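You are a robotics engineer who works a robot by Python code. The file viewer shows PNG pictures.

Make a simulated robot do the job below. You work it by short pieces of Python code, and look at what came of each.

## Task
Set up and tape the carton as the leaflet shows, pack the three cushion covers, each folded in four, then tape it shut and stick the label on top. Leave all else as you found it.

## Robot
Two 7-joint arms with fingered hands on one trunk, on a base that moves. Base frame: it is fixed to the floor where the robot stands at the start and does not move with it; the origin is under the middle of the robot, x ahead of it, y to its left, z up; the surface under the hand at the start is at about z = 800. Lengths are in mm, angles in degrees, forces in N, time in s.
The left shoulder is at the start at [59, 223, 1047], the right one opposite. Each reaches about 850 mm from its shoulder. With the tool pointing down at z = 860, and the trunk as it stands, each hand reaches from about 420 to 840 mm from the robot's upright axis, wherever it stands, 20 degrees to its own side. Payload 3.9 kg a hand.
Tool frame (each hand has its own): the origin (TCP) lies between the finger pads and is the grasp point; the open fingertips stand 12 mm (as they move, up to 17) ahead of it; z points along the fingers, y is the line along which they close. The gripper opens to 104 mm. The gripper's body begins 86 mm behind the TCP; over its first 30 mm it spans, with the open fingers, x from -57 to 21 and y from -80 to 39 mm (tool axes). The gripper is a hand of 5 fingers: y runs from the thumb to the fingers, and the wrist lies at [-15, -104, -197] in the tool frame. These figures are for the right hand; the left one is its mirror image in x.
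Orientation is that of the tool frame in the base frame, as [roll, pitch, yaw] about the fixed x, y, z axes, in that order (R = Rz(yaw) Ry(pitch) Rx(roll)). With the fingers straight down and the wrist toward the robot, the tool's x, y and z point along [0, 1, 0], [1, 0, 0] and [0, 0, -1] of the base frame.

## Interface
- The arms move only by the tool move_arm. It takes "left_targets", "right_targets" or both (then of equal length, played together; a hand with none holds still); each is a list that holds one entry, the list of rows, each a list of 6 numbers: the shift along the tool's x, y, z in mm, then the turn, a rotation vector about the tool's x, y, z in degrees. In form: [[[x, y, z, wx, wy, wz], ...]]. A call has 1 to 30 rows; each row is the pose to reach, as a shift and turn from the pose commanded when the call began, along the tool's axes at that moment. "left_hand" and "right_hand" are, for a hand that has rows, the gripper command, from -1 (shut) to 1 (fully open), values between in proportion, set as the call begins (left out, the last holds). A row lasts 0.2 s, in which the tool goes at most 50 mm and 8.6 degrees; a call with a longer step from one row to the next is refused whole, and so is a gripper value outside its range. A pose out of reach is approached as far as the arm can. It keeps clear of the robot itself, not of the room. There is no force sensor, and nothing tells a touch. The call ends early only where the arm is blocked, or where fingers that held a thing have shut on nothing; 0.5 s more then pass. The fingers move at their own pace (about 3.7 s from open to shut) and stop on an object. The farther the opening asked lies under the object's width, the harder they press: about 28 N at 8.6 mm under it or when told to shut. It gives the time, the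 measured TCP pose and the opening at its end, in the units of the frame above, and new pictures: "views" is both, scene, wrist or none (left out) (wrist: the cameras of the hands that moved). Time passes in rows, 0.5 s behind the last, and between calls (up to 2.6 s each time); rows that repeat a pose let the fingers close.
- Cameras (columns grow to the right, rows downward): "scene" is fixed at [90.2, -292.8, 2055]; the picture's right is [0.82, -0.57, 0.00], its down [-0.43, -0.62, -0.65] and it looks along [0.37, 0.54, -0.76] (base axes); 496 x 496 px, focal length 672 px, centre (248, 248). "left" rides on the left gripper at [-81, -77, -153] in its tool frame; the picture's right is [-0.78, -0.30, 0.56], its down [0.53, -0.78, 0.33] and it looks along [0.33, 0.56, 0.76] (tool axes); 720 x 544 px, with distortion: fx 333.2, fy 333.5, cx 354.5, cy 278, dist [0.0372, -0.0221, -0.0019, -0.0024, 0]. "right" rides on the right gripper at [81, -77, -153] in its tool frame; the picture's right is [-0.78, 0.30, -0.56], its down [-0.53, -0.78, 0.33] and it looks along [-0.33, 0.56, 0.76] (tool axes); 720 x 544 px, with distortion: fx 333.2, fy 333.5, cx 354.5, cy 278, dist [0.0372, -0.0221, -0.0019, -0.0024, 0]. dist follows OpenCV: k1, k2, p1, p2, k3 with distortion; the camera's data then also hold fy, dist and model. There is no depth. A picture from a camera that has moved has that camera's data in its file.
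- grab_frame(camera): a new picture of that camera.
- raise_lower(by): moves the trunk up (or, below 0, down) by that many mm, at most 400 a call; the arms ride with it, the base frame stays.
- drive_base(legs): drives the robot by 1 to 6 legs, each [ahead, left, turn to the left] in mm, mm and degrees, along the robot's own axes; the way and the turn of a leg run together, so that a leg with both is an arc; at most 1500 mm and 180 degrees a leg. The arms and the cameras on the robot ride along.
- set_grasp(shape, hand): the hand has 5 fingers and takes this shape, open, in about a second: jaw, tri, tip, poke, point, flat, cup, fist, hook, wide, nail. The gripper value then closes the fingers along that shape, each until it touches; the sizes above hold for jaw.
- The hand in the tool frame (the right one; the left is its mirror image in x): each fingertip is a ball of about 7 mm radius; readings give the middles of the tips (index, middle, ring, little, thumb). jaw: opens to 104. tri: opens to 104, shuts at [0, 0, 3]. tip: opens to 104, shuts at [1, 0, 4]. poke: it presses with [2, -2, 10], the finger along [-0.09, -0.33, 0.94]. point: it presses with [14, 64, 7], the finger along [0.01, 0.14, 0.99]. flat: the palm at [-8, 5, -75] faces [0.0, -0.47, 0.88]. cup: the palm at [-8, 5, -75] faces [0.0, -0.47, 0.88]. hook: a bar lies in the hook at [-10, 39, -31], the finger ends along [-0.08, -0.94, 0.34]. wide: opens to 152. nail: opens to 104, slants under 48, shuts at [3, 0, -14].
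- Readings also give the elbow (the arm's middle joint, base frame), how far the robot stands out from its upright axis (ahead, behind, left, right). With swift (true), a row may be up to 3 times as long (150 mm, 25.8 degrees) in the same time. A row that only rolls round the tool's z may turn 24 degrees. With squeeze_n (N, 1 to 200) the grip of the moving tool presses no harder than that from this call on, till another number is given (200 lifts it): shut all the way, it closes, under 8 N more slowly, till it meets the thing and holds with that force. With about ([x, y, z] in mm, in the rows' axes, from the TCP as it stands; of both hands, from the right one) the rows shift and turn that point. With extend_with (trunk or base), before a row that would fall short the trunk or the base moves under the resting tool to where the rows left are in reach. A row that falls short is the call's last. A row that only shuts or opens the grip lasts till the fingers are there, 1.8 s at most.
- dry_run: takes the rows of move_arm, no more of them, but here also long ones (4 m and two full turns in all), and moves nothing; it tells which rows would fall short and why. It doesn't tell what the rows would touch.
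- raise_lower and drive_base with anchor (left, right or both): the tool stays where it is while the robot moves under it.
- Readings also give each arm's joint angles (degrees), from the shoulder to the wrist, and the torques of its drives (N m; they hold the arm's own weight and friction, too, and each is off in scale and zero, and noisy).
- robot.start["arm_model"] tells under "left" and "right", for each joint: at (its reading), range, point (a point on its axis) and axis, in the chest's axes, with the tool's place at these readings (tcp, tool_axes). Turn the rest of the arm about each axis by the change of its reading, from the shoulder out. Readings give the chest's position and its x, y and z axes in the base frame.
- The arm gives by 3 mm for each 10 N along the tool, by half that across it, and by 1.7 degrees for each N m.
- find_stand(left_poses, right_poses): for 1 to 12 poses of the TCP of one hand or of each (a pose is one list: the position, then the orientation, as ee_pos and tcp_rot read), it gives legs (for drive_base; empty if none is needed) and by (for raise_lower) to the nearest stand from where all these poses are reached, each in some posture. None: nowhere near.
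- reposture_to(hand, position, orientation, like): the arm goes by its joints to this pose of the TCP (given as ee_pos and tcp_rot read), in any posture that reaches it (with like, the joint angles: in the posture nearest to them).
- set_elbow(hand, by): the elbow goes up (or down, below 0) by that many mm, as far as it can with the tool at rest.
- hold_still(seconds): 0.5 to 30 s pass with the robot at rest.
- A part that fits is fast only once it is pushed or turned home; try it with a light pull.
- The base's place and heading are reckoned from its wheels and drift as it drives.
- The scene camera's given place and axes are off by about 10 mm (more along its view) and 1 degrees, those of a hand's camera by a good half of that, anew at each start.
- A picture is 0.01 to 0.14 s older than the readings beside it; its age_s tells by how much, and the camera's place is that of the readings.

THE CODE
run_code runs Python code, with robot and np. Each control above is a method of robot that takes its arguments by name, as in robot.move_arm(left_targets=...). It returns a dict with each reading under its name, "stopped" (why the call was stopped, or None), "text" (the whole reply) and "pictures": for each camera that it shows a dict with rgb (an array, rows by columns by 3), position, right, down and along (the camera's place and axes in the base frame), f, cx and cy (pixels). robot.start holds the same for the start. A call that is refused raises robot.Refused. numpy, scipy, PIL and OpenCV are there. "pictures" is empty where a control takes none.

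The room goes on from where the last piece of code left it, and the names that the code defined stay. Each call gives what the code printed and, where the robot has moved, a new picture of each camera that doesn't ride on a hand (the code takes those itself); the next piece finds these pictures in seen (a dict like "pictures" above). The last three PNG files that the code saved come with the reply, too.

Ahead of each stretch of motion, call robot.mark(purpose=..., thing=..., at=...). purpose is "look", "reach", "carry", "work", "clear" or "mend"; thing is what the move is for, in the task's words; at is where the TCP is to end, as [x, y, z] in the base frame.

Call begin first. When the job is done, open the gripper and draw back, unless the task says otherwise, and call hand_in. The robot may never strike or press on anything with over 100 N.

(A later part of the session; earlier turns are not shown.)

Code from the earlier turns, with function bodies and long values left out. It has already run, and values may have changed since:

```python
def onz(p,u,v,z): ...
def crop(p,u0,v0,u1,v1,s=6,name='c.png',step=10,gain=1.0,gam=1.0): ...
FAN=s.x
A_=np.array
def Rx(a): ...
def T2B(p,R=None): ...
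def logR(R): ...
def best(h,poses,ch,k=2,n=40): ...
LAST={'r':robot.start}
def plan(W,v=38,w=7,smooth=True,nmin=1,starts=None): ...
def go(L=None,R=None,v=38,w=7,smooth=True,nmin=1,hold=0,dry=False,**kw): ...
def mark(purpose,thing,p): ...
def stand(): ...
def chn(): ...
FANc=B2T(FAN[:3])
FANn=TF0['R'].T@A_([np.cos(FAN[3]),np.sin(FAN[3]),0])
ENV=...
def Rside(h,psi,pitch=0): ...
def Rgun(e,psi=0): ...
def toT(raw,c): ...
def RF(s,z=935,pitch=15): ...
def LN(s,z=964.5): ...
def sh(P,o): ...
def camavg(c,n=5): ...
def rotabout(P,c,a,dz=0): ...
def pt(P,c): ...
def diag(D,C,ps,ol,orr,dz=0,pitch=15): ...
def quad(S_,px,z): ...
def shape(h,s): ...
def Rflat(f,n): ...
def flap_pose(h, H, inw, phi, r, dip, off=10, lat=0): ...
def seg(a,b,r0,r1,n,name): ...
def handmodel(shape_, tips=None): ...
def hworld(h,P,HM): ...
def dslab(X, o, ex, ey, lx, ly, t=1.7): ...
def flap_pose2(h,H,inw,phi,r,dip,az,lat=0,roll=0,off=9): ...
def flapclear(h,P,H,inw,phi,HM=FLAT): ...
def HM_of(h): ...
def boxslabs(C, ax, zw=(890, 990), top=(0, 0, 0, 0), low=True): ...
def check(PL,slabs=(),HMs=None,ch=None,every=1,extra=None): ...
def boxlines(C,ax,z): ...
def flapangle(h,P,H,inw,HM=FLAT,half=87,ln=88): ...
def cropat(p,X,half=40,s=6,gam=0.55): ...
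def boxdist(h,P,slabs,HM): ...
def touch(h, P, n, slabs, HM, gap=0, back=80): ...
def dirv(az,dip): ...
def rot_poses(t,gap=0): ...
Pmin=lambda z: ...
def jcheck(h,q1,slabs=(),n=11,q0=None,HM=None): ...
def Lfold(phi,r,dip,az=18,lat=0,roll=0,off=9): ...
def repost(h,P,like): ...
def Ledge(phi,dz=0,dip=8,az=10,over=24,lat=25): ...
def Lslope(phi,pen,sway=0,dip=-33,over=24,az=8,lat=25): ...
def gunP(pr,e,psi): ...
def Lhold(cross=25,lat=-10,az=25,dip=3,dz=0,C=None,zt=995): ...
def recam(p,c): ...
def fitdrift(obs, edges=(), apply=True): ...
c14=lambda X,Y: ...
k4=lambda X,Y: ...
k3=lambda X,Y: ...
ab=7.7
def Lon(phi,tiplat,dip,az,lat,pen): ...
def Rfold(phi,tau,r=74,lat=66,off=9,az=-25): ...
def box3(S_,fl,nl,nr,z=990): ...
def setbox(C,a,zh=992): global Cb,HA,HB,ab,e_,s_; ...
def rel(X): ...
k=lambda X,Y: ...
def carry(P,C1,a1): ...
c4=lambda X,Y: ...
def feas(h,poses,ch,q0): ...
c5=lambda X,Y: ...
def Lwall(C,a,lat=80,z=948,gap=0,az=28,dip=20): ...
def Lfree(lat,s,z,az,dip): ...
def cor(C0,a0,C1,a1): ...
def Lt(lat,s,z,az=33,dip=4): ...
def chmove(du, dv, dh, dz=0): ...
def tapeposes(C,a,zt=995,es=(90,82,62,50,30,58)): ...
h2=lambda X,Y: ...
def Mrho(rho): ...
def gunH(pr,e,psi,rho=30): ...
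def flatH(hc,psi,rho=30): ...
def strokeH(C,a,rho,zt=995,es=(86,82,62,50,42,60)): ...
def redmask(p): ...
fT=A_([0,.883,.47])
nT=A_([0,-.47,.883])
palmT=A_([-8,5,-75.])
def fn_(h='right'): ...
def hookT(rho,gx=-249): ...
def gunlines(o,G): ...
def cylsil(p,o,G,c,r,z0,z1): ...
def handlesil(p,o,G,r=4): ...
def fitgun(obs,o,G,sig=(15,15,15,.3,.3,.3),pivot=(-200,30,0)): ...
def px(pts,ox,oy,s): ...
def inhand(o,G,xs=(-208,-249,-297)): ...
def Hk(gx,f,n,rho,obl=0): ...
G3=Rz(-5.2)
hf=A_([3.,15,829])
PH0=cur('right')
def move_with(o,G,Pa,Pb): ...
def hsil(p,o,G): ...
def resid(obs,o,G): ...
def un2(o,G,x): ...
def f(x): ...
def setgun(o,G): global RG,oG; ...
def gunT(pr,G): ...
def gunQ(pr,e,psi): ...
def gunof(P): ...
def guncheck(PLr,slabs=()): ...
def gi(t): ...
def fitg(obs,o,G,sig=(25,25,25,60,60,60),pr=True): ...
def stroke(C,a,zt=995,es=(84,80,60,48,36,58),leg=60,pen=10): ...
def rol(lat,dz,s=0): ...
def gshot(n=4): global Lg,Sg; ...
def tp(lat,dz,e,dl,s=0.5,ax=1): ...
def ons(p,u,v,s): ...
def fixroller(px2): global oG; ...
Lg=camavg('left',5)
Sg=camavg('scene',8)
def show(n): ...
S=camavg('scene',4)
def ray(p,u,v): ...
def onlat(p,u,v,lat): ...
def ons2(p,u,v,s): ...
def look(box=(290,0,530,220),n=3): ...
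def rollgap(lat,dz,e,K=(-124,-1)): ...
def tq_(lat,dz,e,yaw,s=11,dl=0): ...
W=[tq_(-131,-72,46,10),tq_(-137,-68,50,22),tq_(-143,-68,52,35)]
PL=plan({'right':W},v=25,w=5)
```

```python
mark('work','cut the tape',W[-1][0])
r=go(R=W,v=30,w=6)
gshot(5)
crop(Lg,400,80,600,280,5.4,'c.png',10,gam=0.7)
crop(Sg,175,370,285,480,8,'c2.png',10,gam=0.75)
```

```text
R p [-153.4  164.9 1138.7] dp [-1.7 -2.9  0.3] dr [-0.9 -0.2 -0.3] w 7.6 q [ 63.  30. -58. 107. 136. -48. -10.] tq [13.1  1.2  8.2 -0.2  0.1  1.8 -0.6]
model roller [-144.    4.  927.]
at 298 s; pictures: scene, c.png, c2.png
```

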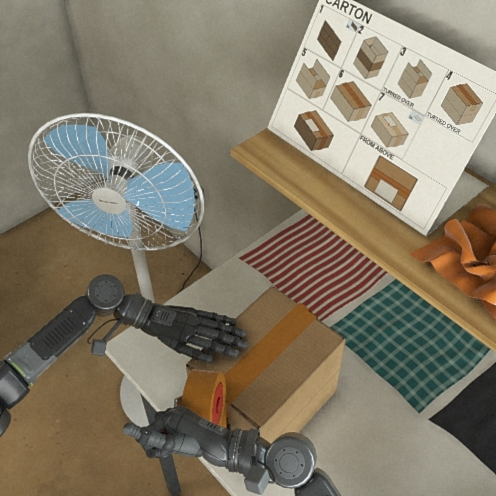

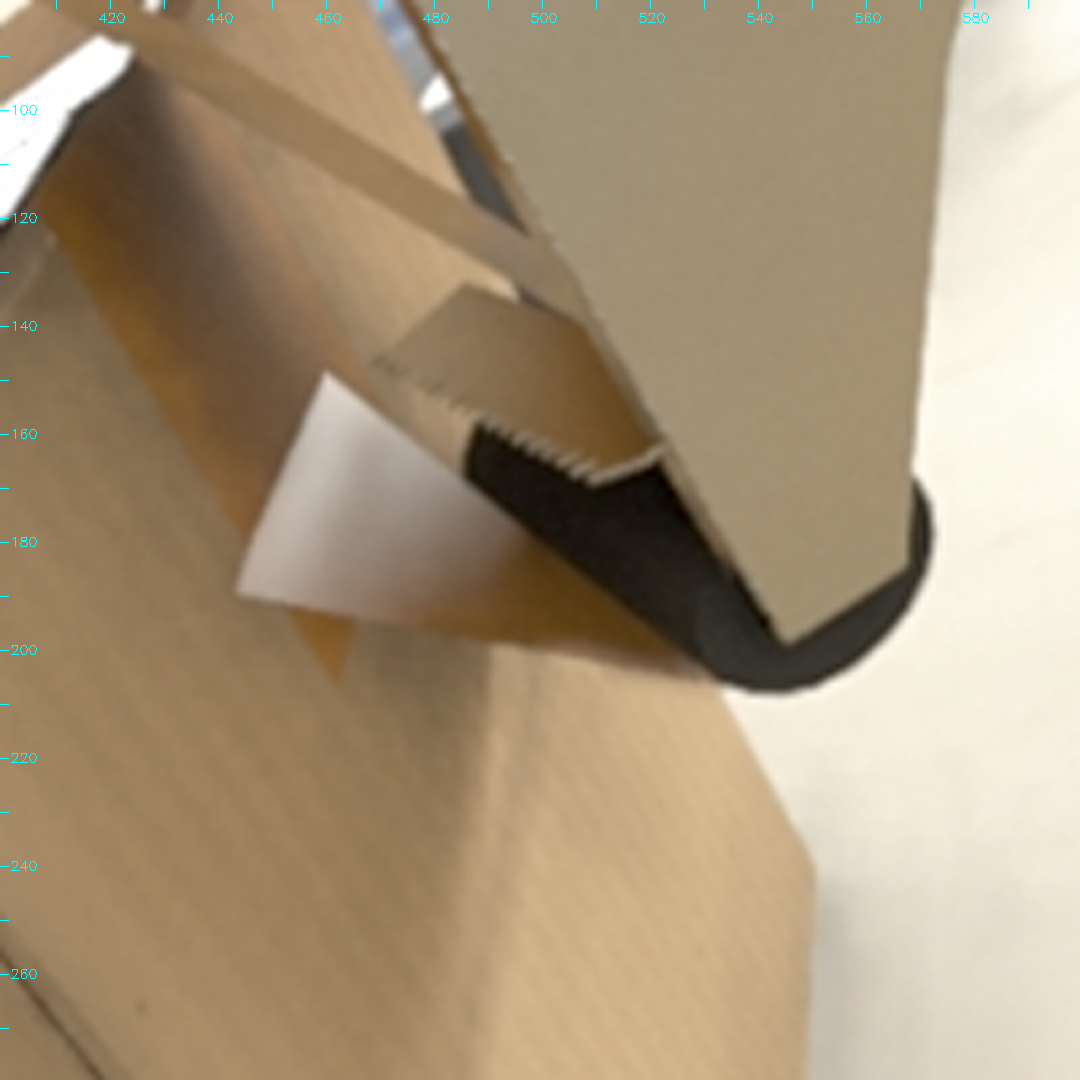

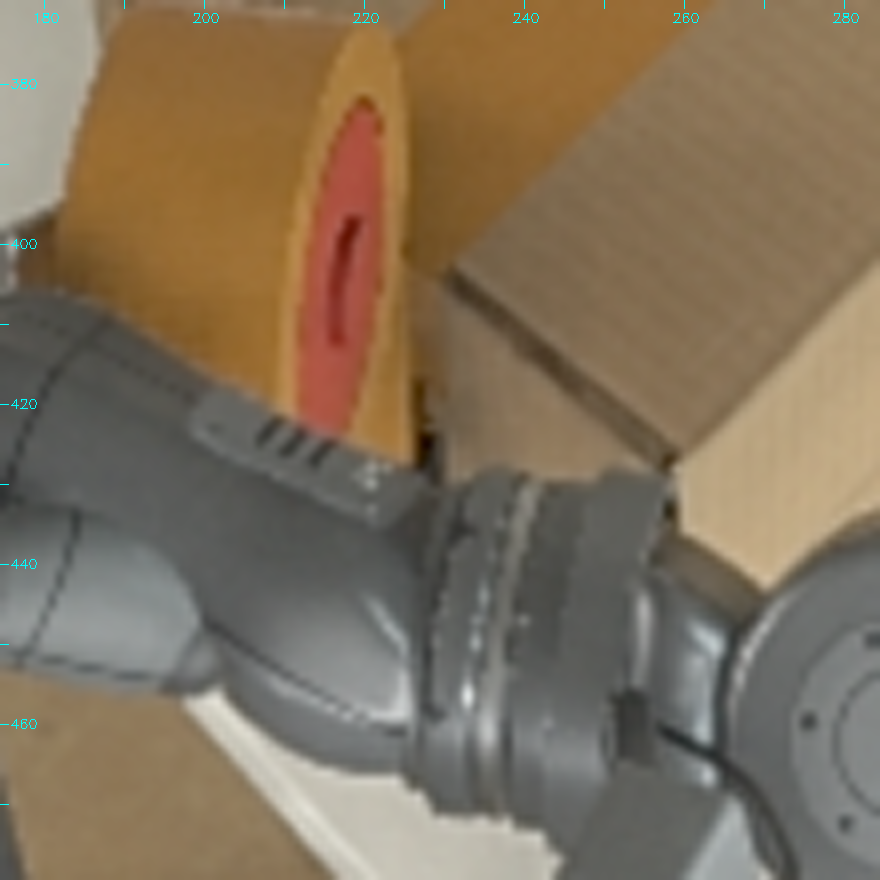

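```python
gshot(6)
crop(Lg,320,20,480,230,5,'c.png',10,gam=0.8)
crop(Sg,170,270,370,450,5,'c2.png',10,gam=0.8)
```

```text
model roller [-144.    4.  927.]
at 298 s; pictures: c.png, c2.png
```

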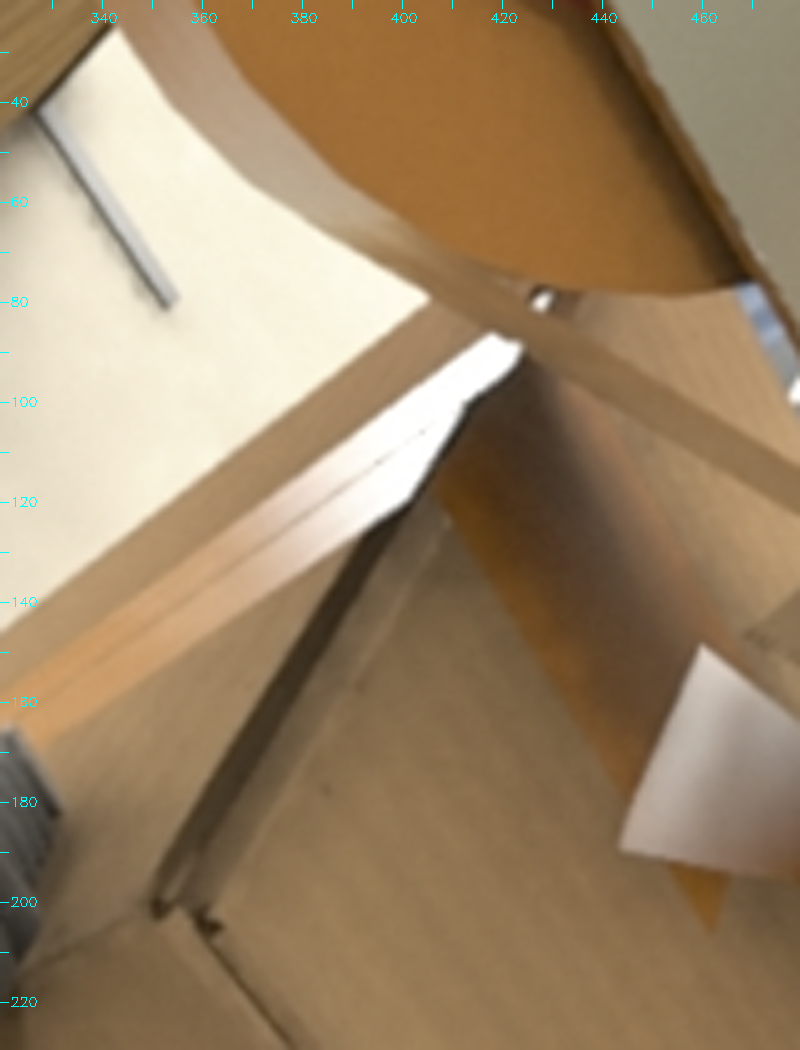

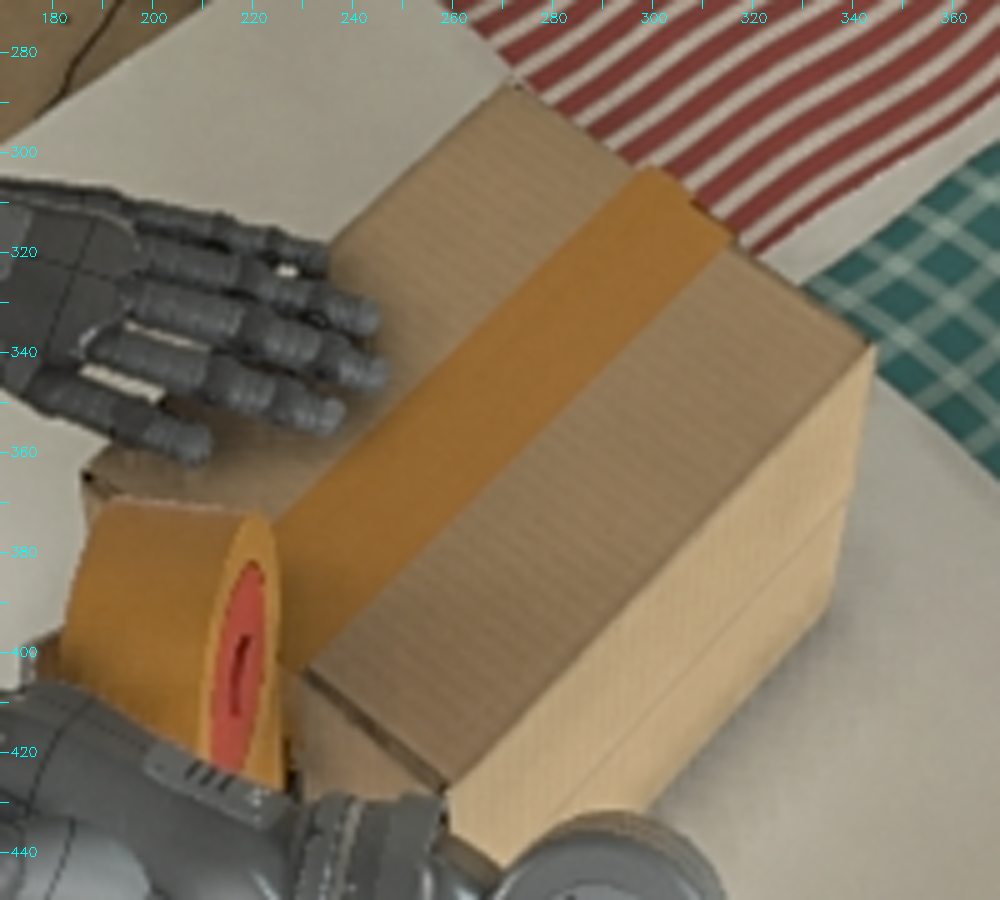

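```python
cs_=[onz(Sg,u,v,994.5) for u,v in [(186.7,364.5),(258.5,427.5),(344,338.5),(271.8,285)]]
print([rel(c) for c in cs_])
print('left cam',rel(onz(Lg,351,201.5,994.5)),rel(onz(Lg,409,123,988.5)),rel(onz(Lg,361,205,988.5)), 'tape',rel(onz(Lg,401,120,995)),rel(onz(Lg,430,77,995)))
c0=np.mean(cs_,0); ax=(cs_[2]+cs_[3]-cs_[0]-cs_[1]); aw=(cs_[0]+cs_[3]-cs_[1]-cs_[2])
print(c0,np.degrees(np.arctan2(ax[1],ax[0])),np.degrees(np.arctan2(aw[1],aw[0]))-90)
```

```text
[array([-113.,   88.,  994.]), array([-113.,  -91.,  994.]), array([126., -84., 994.]), array([126., 100., 994.])]
left cam [-118.   96.  994.] [-113.   16.  988.] [-115.   89.  988.] tape [-118.   29.  995.] [-120.  -21.  995.]
[173.96 237.83 994.5 ] 6.364220571316904 3.9608340369123454
at 298 s; pictures: none, as the robot has not moved
```

```python
W=[tq_(-143,-52,40,20,12),tq_(-139,-25,20,6,12),tq_(-135,-4,6,0,12)]
W2=[tq_(-128,-2,5,0,12)]
PL=plan({'right':W+W2},v=30,w=6); check(PL); guncheck(PL['right']); go(R=W+W2,dry=True)
mark('mend','cut the tape',W2[-1][0])
r=go(R=W,v=32,w=6.5)
r=go(R=W2,v=4)
gshot(5)
crop(Lg,380,50,540,220,6.5,'c.png',10,gam=0.7)
crop(Sg,195,375,275,455,11,'c2.png',10,gam=0.75)
```

```text
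right n 12 ikerr 0 marg 14 q [ 36.  14. -73. 125.   8. -31.  31.] {'table': (119, 'elbow', 9), 'disp': (97, 'elbow', 6)}
gun {'table': (117, 0), 'left': (24, 11)}
10 rows: every row is in reach
right fingertips at the last pose, as now bent (base frame): [[56.0, 199.0, 1031.0], [73.0, 197.0, 1030.0], [90.0, 200.0, 1028.0], [103.0, 221.0, 1033.0], [5.0, 228.0, 1070.0]]
R p [-247.4  276.  1009.4] dp [0.2 0.2 0.5] dr [0.2 0.2 0.2] w 7.5 q [  94.    5. -122.  127.  141.   56.  -54.] tq [12.2  0.9  9.   1.2 -1.1  1.2 -0.4]
R p [-242.6  275.9 1006.2] dp [-1.7 -0.3  0.1] dr [-0.   0.1  0.1] w 7.5 q [  91.    8. -120.  126.  141.   53.  -59.] tq [12.4  1.1  8.6 -0.  -0.9  1.7 -0.5]
model roller [-130.   12.  993.]
at 302 s; pictures: scene, c.png, c2.png
```

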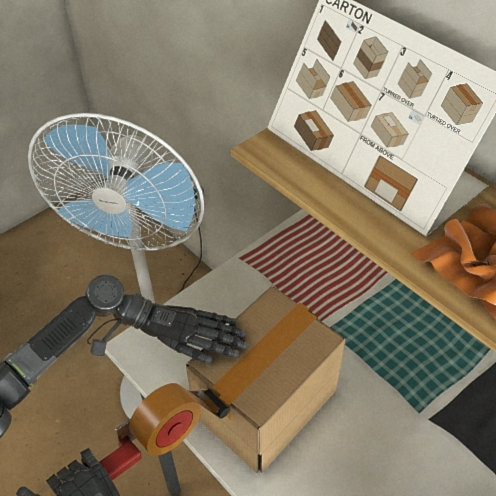

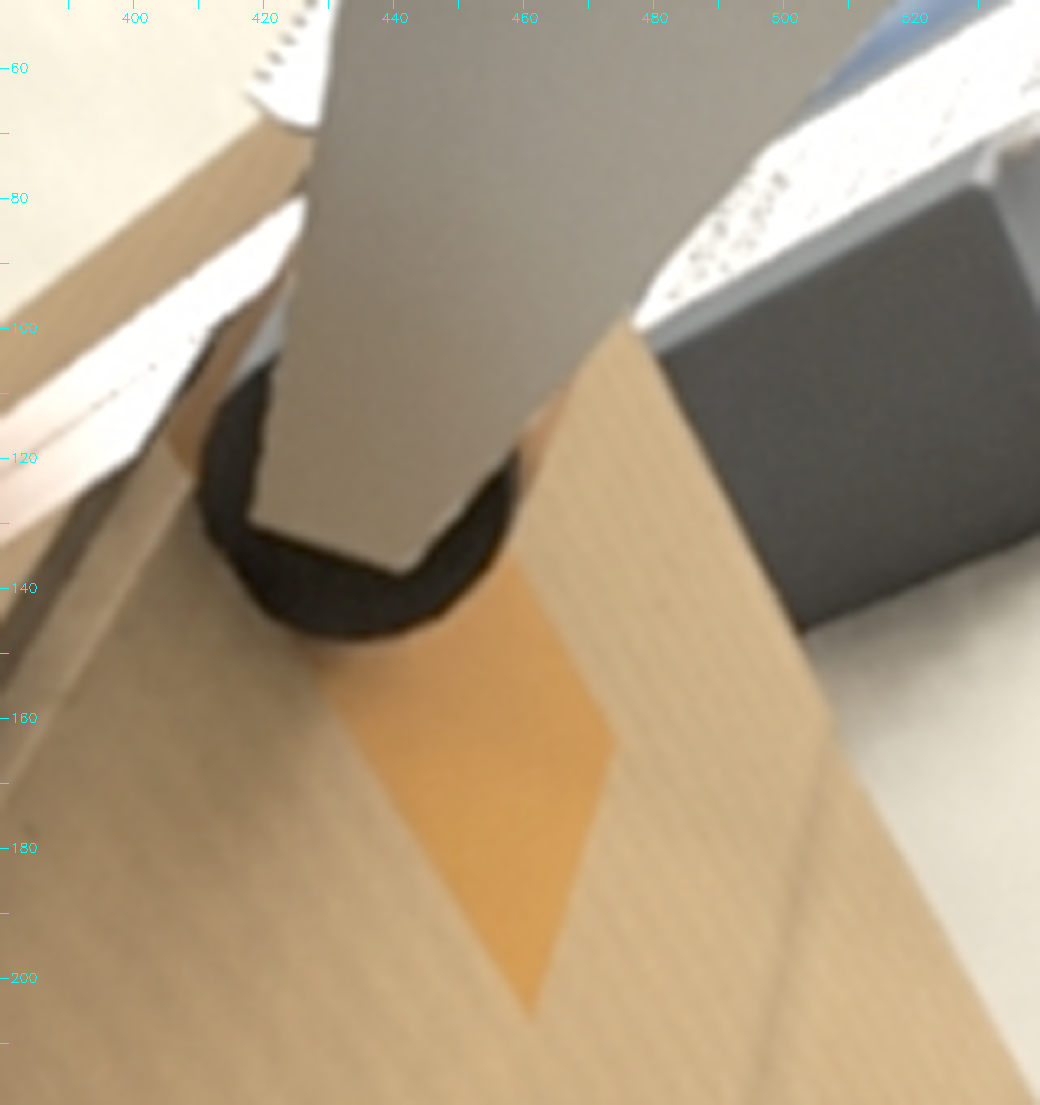

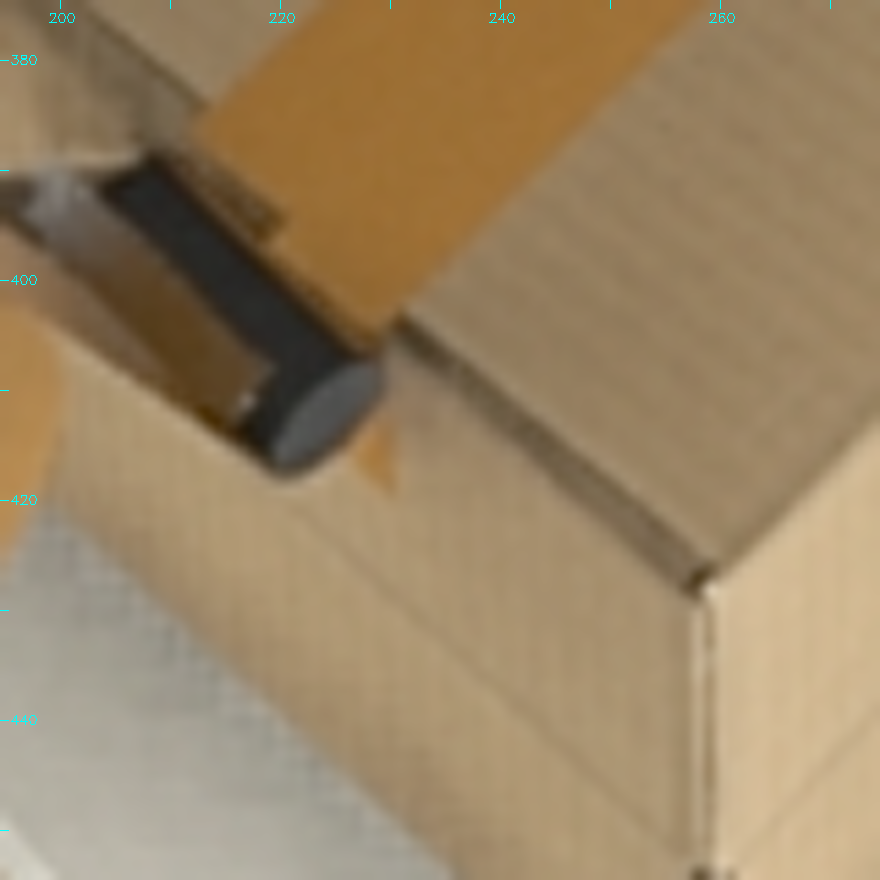

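```python
print([ons2(Lg,434.5,125,s) for s in (26,29,32)])
W=[tq_(-136,-6,12,0,12),tq_(-135,-22,38,0,12),tq_(-134,-31,55,0,12),tq_(-132,-35,68,0,12)]
PL=plan({'right':W},v=30,w=6); check(PL); guncheck(PL['right']); go(R=W,dry=True)
mark('work','cut the tape',W[-1][0])
r=go(R=W,v=26,w=5)
gshot(5)
crop(Lg,360,50,540,220,6,'c.png',10,gam=0.7)
crop(Sg,175,345,285,455,8,'c2.png',10,gam=0.75)
```

```text
[array([-129.3,   26. ,  983.1]), array([-130.7,   29. ,  983.9]), array([-132. ,   32. ,  984.8])]
right n 12 ikerr 0 marg 6 q [105.  25. -99. 106. 145.   6.  20.] {}
gun {'left': (22, 11)}
11 rows: every row is in reach
right fingertips at the last pose, as now bent (base frame): [[237.0, 236.0, 1231.0], [244.0, 232.0, 1215.0], [250.0, 233.0, 1200.0], [258.0, 254.0, 1186.0], [243.0, 278.0, 1287.0]]
R p [ -83.3  286.8 1212.8] dp [-0.7 -0.5  0.2] dr [ 0.1  0.1 -0.1] w 7.5 q [105.  26. -98. 107. 149.   6.  16.] tq [14.5  0.7 11.1 -2.9 -0.4  1.6 -0.5]
model roller [-133.   12.  960.]
at 306 s; pictures: scene, c.png, c2.png
```

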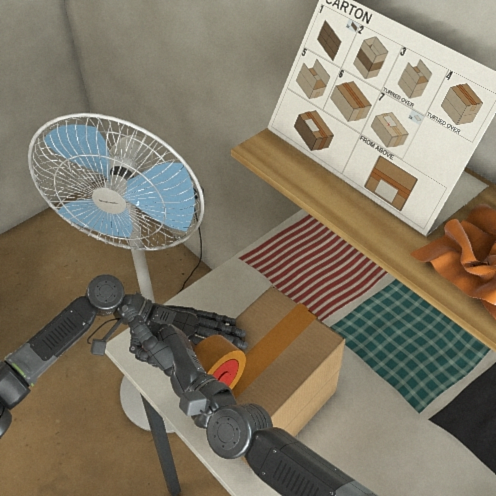

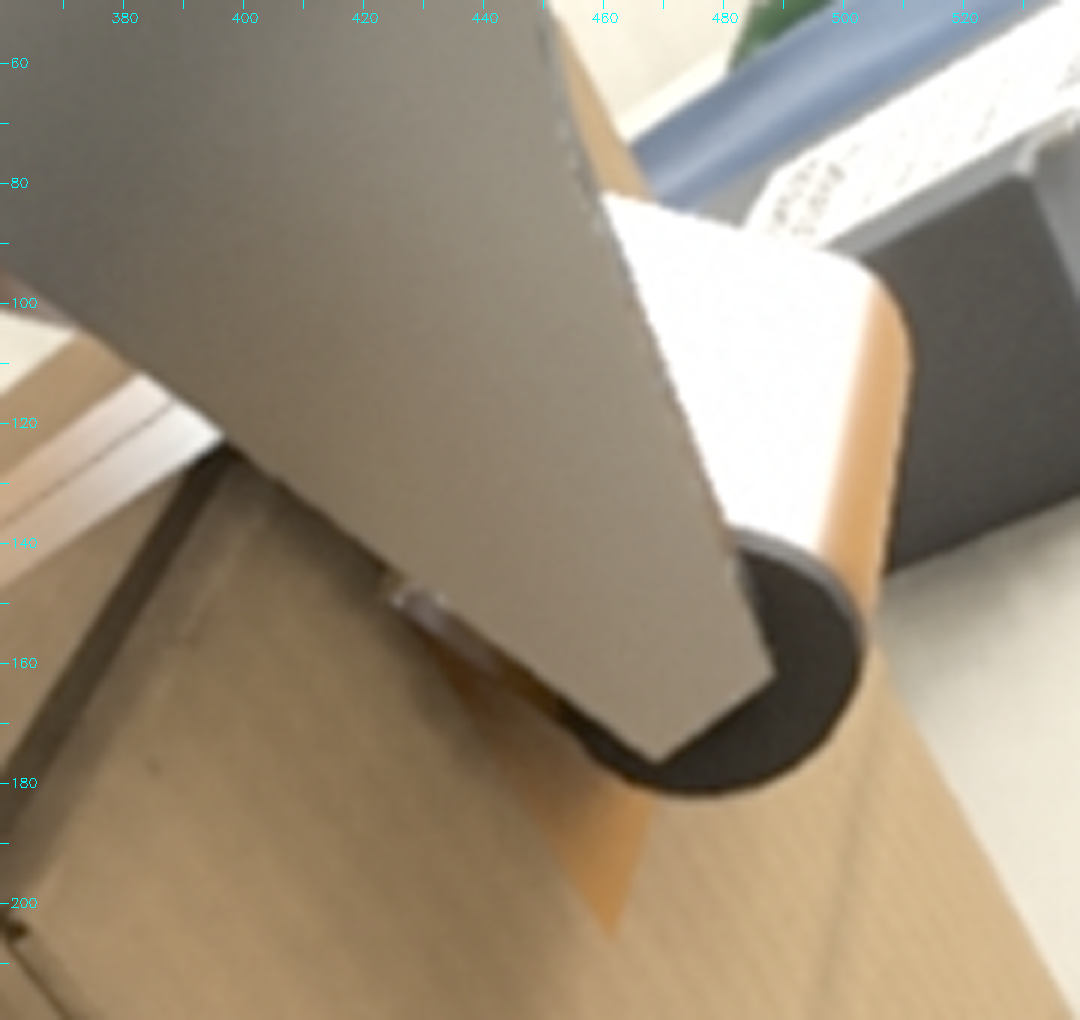

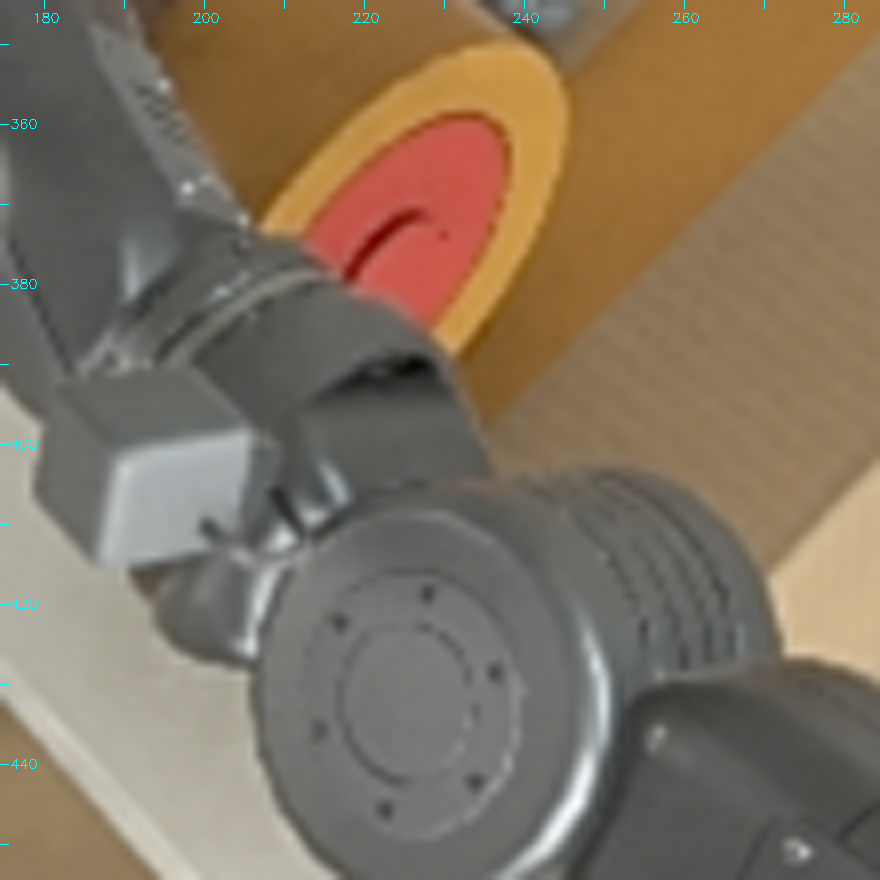

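```python
gshot(8)
crop(Lg,390,110,470,190,13,'c.png',10,gam=0.55)
for s in (27,30,33): print(ons2(Lg,479,160,s),ons2(Lg,423,147,s))
```

```text
model roller [-133.   12.  960.]
[-140.    27.   956.8] [-119.    27.   976.8]
[-141.1   30.   958.1] [-120.5   30.   977.8]
[-142.2   33.   959.4] [-122.    33.   978.7]
at 306 s; pictures: c.png
```

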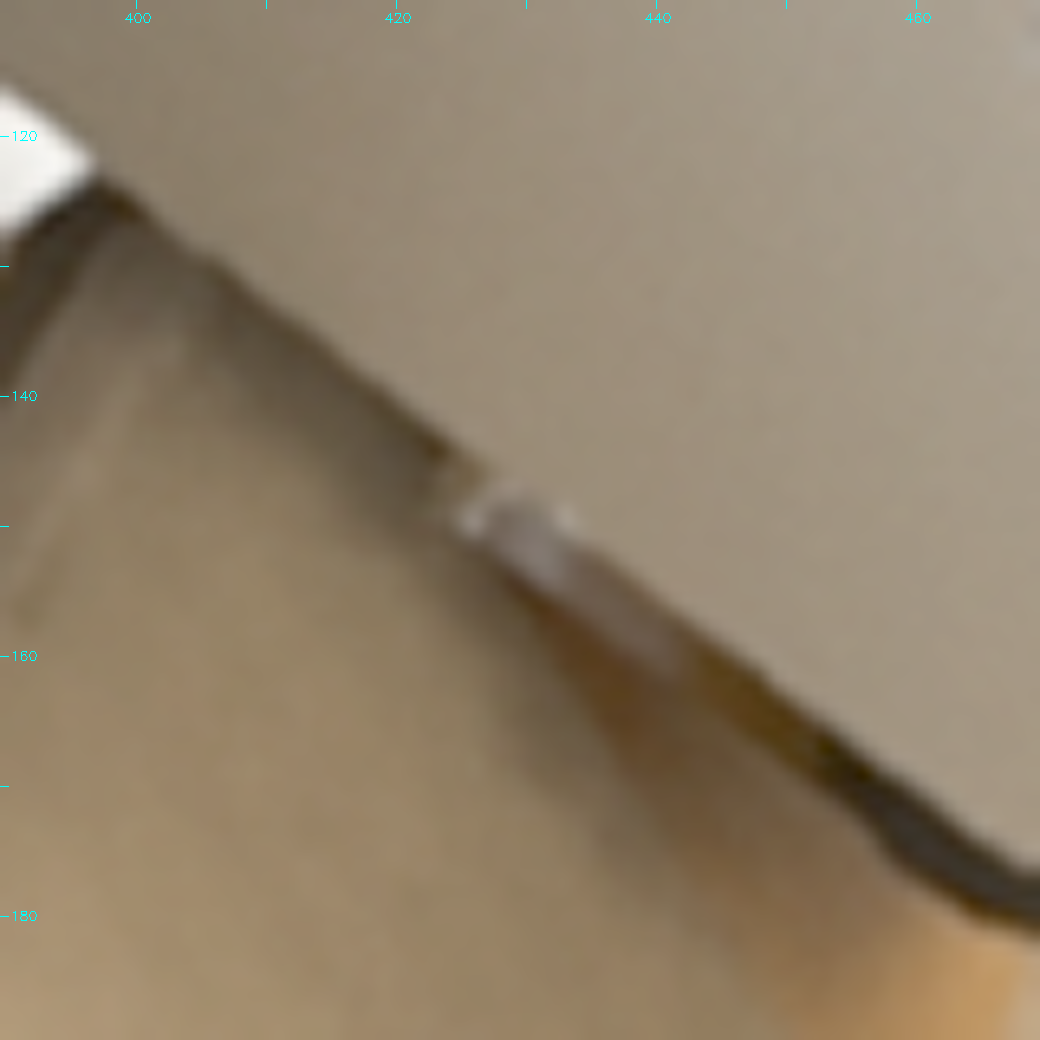

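```python
W=[tq_(-130,-40,69,0,12),tq_(-140,-40,68,0,12),tq_(-158,-32,62,0,12)]
mark('work','cut the tape',W[-1][0])
r=go(R=W,v=9,w=4)
gshot(5)
crop(Lg,380,40,600,240,5,'c.png',10,gam=0.7)
```

```text
R p [-135.1  283.  1202.4] dp [-0.9 -0.7  0.1] dr [ 0.1 -0.2  0.1] w 7.5 q [ 114.   23. -108.  116.  146.   20.   19.] tq [13.3  0.8 10.3 -2.8 -0.5  1.8 -0.4]
model roller [-158.   12.  964.]
at 308 s; pictures: scene, c.png
```

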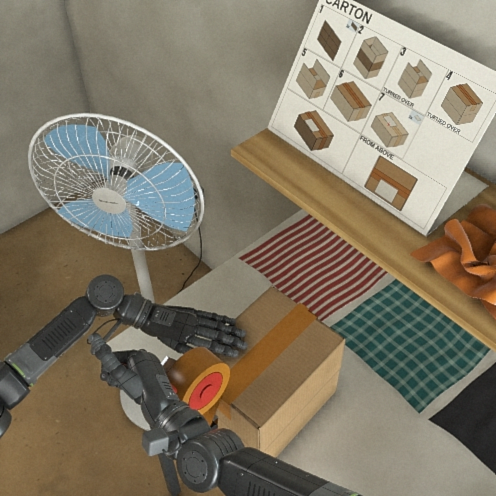

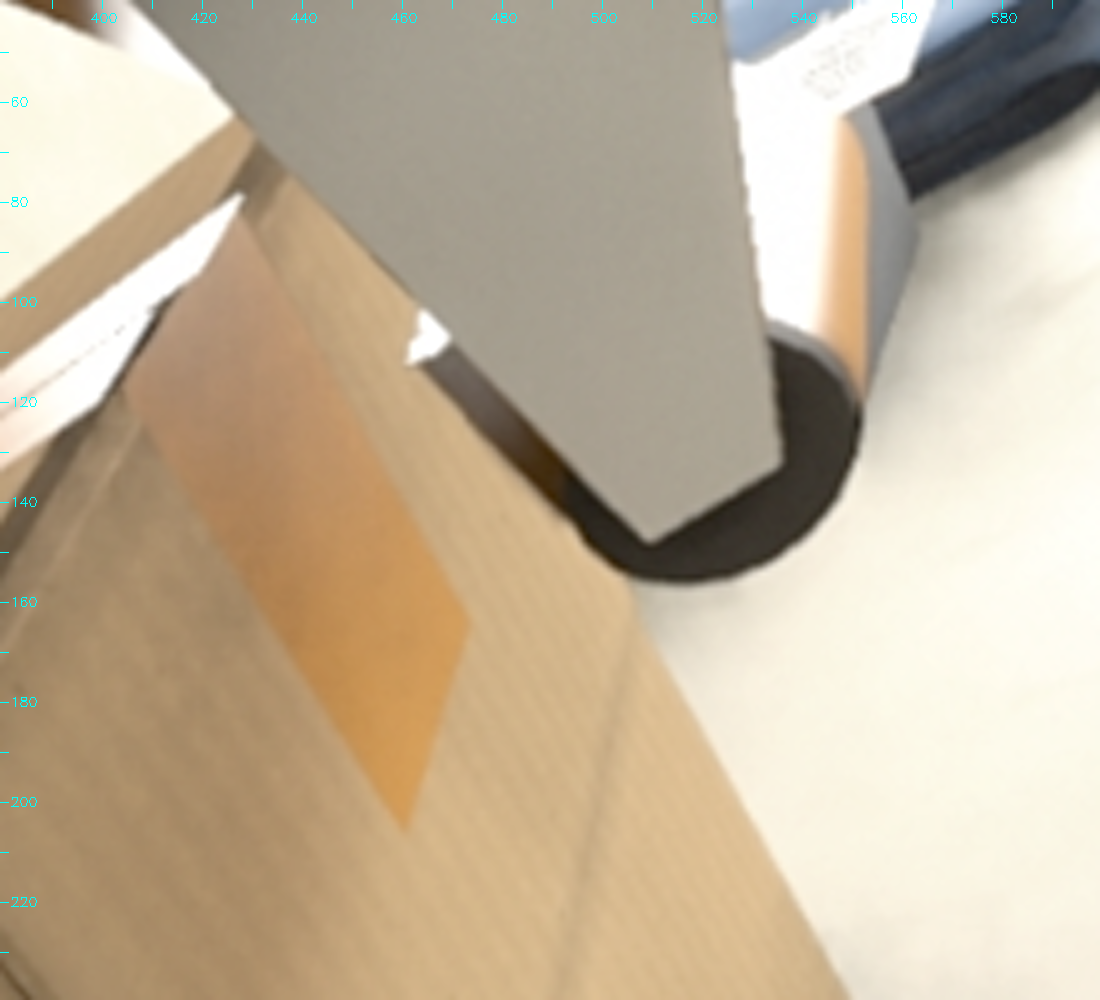

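```python
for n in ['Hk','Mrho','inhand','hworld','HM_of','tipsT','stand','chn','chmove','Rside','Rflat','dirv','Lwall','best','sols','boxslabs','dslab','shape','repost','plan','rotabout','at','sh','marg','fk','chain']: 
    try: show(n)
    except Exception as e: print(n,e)
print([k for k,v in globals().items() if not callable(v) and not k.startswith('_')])
print(G3,hf,oG,RG)
print(ENV)
print(LAST['r']['text'])
```

```text
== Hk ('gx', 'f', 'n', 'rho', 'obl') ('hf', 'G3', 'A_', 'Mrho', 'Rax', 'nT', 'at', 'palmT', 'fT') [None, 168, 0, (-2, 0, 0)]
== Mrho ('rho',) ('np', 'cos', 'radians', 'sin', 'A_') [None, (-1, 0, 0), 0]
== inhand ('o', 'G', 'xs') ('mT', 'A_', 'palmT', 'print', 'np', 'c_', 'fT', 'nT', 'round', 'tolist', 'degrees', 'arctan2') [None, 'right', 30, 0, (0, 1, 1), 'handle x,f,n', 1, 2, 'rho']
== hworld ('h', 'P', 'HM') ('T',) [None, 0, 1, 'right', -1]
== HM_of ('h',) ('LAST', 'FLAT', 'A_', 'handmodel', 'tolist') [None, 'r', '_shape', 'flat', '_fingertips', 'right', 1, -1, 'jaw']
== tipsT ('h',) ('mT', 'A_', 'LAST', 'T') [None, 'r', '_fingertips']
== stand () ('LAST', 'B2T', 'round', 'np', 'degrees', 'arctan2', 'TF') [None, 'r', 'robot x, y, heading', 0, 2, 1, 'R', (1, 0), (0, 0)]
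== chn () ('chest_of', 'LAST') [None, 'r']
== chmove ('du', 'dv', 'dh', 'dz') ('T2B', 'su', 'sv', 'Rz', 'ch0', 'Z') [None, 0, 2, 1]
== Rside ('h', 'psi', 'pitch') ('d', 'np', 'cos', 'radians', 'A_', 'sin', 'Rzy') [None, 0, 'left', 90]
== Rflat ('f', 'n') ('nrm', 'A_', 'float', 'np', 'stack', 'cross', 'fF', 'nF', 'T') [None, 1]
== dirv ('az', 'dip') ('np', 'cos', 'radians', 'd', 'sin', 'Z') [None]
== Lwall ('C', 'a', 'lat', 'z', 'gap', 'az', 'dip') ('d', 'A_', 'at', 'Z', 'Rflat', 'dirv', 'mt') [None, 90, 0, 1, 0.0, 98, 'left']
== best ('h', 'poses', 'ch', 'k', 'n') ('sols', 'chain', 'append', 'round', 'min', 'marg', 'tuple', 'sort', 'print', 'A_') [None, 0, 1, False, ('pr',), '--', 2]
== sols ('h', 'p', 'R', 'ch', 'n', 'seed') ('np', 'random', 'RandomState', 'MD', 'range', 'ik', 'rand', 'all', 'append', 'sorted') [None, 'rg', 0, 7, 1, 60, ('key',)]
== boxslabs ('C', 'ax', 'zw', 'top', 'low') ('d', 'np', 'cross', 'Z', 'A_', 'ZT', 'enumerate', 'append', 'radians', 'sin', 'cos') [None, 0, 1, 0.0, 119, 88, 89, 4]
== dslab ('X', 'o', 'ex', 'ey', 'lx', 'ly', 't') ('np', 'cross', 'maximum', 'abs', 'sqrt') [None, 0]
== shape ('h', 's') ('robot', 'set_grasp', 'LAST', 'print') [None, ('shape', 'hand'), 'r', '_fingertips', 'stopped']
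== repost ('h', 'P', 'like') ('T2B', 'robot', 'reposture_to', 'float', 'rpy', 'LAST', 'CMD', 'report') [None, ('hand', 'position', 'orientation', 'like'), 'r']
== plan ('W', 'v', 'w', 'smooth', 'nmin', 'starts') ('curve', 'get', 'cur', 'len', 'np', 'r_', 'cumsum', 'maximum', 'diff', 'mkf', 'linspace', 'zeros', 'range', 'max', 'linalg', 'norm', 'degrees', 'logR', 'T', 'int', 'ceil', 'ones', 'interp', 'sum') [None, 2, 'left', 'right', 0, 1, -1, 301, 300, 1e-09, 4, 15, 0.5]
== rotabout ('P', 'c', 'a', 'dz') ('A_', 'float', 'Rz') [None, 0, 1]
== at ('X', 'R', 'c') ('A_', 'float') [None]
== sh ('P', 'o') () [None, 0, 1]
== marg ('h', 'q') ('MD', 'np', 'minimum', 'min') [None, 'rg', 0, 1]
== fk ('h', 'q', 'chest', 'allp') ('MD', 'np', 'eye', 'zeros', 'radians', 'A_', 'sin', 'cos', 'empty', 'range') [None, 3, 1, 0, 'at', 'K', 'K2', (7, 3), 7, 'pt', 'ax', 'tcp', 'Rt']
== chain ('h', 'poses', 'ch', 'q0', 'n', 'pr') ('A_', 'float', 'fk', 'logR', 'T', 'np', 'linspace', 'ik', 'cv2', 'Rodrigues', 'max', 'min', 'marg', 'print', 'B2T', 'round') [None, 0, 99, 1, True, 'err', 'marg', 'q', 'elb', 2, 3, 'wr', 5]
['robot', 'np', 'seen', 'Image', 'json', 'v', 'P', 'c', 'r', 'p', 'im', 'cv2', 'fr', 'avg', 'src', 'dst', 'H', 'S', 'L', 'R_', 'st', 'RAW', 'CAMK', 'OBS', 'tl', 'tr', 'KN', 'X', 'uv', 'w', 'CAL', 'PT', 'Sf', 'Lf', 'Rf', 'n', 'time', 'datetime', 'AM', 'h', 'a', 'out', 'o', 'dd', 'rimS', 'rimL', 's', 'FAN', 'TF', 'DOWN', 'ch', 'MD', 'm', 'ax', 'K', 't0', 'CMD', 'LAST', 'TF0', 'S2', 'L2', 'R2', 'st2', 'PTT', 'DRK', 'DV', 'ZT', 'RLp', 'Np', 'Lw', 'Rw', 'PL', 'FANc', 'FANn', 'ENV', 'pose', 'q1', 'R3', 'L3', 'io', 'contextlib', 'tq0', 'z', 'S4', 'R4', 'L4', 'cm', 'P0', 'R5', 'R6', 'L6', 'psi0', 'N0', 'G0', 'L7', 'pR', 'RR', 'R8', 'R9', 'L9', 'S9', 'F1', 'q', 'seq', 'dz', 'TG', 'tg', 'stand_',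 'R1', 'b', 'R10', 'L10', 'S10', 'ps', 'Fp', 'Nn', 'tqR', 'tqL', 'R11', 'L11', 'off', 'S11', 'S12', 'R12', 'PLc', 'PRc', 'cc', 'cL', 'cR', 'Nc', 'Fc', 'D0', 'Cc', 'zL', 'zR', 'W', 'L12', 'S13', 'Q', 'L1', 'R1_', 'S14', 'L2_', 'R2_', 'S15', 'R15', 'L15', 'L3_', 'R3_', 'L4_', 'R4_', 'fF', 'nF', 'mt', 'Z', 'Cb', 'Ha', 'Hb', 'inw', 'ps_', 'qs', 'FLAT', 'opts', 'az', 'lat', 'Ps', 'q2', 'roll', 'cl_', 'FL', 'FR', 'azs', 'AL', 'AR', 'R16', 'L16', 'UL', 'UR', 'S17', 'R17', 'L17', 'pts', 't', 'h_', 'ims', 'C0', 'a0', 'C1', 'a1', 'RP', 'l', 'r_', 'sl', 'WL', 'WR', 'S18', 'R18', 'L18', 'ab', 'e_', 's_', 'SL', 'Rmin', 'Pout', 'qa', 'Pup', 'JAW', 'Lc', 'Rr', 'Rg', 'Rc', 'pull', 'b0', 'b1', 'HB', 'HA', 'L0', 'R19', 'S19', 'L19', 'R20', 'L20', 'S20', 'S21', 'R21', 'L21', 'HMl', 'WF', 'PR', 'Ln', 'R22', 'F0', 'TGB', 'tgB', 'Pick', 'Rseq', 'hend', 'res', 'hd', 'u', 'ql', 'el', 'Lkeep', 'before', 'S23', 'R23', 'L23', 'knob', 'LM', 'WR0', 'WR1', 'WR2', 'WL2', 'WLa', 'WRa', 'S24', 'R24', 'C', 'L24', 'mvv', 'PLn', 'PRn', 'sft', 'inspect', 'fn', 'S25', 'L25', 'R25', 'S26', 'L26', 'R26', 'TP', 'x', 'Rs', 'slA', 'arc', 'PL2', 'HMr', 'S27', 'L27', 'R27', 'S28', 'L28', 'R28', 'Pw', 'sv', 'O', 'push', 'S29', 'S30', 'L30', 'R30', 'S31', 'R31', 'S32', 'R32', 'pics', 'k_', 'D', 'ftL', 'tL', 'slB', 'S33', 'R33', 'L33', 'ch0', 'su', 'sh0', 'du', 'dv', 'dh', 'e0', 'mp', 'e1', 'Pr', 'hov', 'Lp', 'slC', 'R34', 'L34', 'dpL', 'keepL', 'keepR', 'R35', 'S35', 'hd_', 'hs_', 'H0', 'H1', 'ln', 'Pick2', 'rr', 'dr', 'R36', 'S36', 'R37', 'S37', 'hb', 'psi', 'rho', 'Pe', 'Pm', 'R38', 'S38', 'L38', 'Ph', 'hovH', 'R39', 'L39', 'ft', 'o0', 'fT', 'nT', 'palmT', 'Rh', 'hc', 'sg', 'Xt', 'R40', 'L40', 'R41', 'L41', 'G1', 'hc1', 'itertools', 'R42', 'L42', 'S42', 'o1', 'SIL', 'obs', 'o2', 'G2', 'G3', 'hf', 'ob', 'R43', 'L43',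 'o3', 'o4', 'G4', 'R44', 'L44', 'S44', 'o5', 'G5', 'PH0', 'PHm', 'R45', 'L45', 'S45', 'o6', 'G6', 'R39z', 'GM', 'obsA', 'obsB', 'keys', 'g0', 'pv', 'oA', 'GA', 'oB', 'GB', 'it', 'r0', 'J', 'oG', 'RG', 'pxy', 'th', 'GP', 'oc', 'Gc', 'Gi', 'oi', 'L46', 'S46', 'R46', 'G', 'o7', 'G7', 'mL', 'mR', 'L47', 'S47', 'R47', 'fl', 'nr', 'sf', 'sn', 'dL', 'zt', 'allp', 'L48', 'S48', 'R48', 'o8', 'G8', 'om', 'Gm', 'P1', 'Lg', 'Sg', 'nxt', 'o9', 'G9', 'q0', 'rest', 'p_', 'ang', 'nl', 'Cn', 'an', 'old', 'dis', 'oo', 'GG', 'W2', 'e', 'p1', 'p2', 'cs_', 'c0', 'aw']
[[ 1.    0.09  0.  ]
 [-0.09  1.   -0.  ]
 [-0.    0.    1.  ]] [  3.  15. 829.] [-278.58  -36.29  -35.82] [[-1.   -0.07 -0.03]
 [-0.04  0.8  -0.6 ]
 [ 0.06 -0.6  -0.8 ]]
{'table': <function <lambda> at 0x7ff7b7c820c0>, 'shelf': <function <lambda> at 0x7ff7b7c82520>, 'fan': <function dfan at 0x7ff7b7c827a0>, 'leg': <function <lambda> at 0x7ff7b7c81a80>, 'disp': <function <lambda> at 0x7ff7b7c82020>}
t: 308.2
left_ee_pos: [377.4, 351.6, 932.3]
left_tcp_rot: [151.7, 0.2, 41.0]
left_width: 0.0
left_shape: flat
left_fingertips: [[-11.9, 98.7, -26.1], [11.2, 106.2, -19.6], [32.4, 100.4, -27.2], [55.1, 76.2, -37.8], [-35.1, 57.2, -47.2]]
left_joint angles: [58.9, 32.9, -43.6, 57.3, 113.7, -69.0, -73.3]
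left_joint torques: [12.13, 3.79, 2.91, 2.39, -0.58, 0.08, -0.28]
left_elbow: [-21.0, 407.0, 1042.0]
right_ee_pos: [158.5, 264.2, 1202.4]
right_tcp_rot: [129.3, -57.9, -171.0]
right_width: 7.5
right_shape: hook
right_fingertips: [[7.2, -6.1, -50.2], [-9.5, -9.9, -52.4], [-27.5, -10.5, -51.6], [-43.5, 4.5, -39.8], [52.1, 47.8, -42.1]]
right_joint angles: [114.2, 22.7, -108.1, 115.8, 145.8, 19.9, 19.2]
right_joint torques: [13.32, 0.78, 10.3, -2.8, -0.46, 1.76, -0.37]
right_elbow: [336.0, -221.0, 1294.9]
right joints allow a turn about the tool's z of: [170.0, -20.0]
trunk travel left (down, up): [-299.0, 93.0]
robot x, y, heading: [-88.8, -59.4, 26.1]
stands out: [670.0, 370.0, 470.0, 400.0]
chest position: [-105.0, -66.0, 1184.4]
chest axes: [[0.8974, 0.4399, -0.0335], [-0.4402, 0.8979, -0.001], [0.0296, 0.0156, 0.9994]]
at 308 s; pictures: none, as the robot has not moved
```

```python
print('fan',FANc,FANn,FAN)
print([ (p,round(float(ENV['fan'](A_([p],float))[0]))) for p in [(0,700,950),(100,700,950),(200,700,1000),(300,600,1000),(0,800,1100),(-100,800,1100),(100,650,1200),(300,570,1200)]])
print('fan base',[onz(S,x/2,y/2,20).round() for x,y in [(240,800),(262,840),(285,857),(248,765)]])
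Ppick=Hk(-262,28,18,-55,-4)
print('pick',Ppick[0].round(1),'\n',Ppick[1].round(2)); print('PH0',PH0[0].round(1))
opark=hf+G3@A_([168,-30,0.]); print('roller',opark)
Play=gunT(opark,G3); print('lay',Play[0].round(1),'\n',Play[1].round(2),np.degrees(np.linalg.norm(logR(Play[1].T@Ppick[1]))))
print(stand()); 
best('right',[Play],chn(),k=3)
print(fT,nT,palmT)
```

```text
fan [218.91 792.94 994.62] [-0.82 -0.57  0.  ] [442.7  815.12 994.62  -2.4    0.01 207.67]
Traceback (most recent call last):
  File "code221", line 3, in <module>
    print([ (p,round(float(ENV['fan'](A_([p],float))[0]))) for p in [(0,700,950),(100,700,950),(200,700,1000),(300,600,1000),(0,800,1100),(-100,800,1100),(100,650,1200),(300,570,1200)]])
                           ~~~~~~~~~~^^^^^^^^^^^^^^^
  File "code14", line 13, in dfan
    D=X-FANc; a=abs(D@FANn); rr=np.sqrt(max(D@D-a*a,0)); return np.hypot(max(0,a-70*np.sqrt(max(0.05,1-(min(rr,208)/215)**2))),max(0,rr-210))
                                            ~^~
ValueError: matmul: Input operand 1 has a mismatch in its core dimension 0, with gufunc signature (n?,k),(k,m?)->(n?,m?) (size 1 is different from 3)
at 308 s; pictures: none, as the robot has not moved
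```

```python
print([ (p,round(float(ENV['fan'](A_(p,float))))) for p in [(0,700,950),(100,700,950),(200,700,1000),(300,600,1000),(0,800,1100),(-100,800,1100),(100,650,1200),(300,570,1200),(300,570,1000),(385,570,900)]])
print('fan base',[onz(S,x/2,y/2,20).round() for x,y in [(240,800),(262,840),(285,857),(248,765)]])
Ppick=Hk(-262,28,18,-55,-4)
print('pick',Ppick[0].round(1),'\n',Ppick[1].round(2)); print('PH0',PH0[0].round(1))
opark=hf+G3@A_([168,-30,0.]); print('roller',opark)
Play=gunT(opark,G3); print('lay',Play[0].round(1),'\n',Play[1].round(2),np.degrees(np.linalg.norm(logR(Play[1].T@Ppick[1]))))
print(stand()); 
best('right',[Play],chn(),k=3)
print(fT,nT,palmT)
```

```text
[((0, 700, 950), 166), ((100, 700, 950), 82), ((200, 700, 1000), 2), ((300, 600, 1000), 22), ((0, 800, 1100), 132), ((-100, 800, 1100), 240), ((100, 650, 1200), 161), ((300, 570, 1200), 107), ((300, 570, 1000), 47), ((385, 570, 900), 84)]
fan base [array([102., 887.,  20.]), array([ 87., 802.,  20.]), array([ 97., 751.,  20.]), array([150., 933.,  20.])]
pick [-105.3  -25.3  820.8] 
 [[-0.99 -0.01 -0.11]
 [ 0.08  0.58 -0.81]
 [ 0.07 -0.82 -0.57]]
PH0 [-105.3  -25.3  820.8]
roller [167.59 -30.1  829.  ]
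lay [-109.2  -16.   770.5] 
 [[-1.    0.04  0.01]
 [ 0.02  0.8  -0.6 ]
 [-0.03 -0.6  -0.8 ]] 19.20293892112286
(array([-424.1,   -4. ]), np.float64(18.3))
-- 0 11
right [-438.   42.  770.] err 0.0 marg 7 q [-49. -16. -59. 119. 129.  94. 153.] elb [-589. -179.  981.] wr [-424.   75.  991.]
-- 0 7
right [-438.   42.  770.] err 0.0 marg 8 q [ -41.  -12.  -63.  119.  -45. -101.  -20.] elb [-559. -193.  946.] wr [-424.   75.  991.]
-- 0 2
right [-438.   42.  770.] err 0.0 marg 3 q [ -36.  -10.  -66.  119.  -41. -105.  -16.] elb [-535. -200.  925.] wr [-424.   75.  991.]
[0.   0.88 0.47] [ 0.   -0.47  0.88] [ -8.   5. -75.]
at 308 s; pictures: none, as the robot has not moved
```

```python
print(T2B(Play)[0])
best('right',[T2B(Play)],chn(),k=3)
Ghov=G3
P1=gunT(A_([60,150,1000.]),Rgun(35,0)@Rx(-15) if False else Rgun(35,2))
# roll about gx from upright to flat
Gup=Rgun(0,-5.2)
print(Gup.round(2), (Gup.T@G3).round(2))
```

```text
Traceback (most recent call last):
  File "code223", line 2, in <module>
    print(T2B(Play)[0])
          ~~~^^^^^^
  File "code8", line 17, in T2B
    q=TF['o']+TF['R']@A_(p,float); return q if R is None else (q,TF['R']@R)
                      ~~^^^^^^^^^
ValueError: setting an array element with a sequence. The requested array has an inhomogeneous shape after 2 dimensions. The detected shape was (2, 3) + inhomogeneous part.
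at 308 s; pictures: none, as the robot has not moved
```

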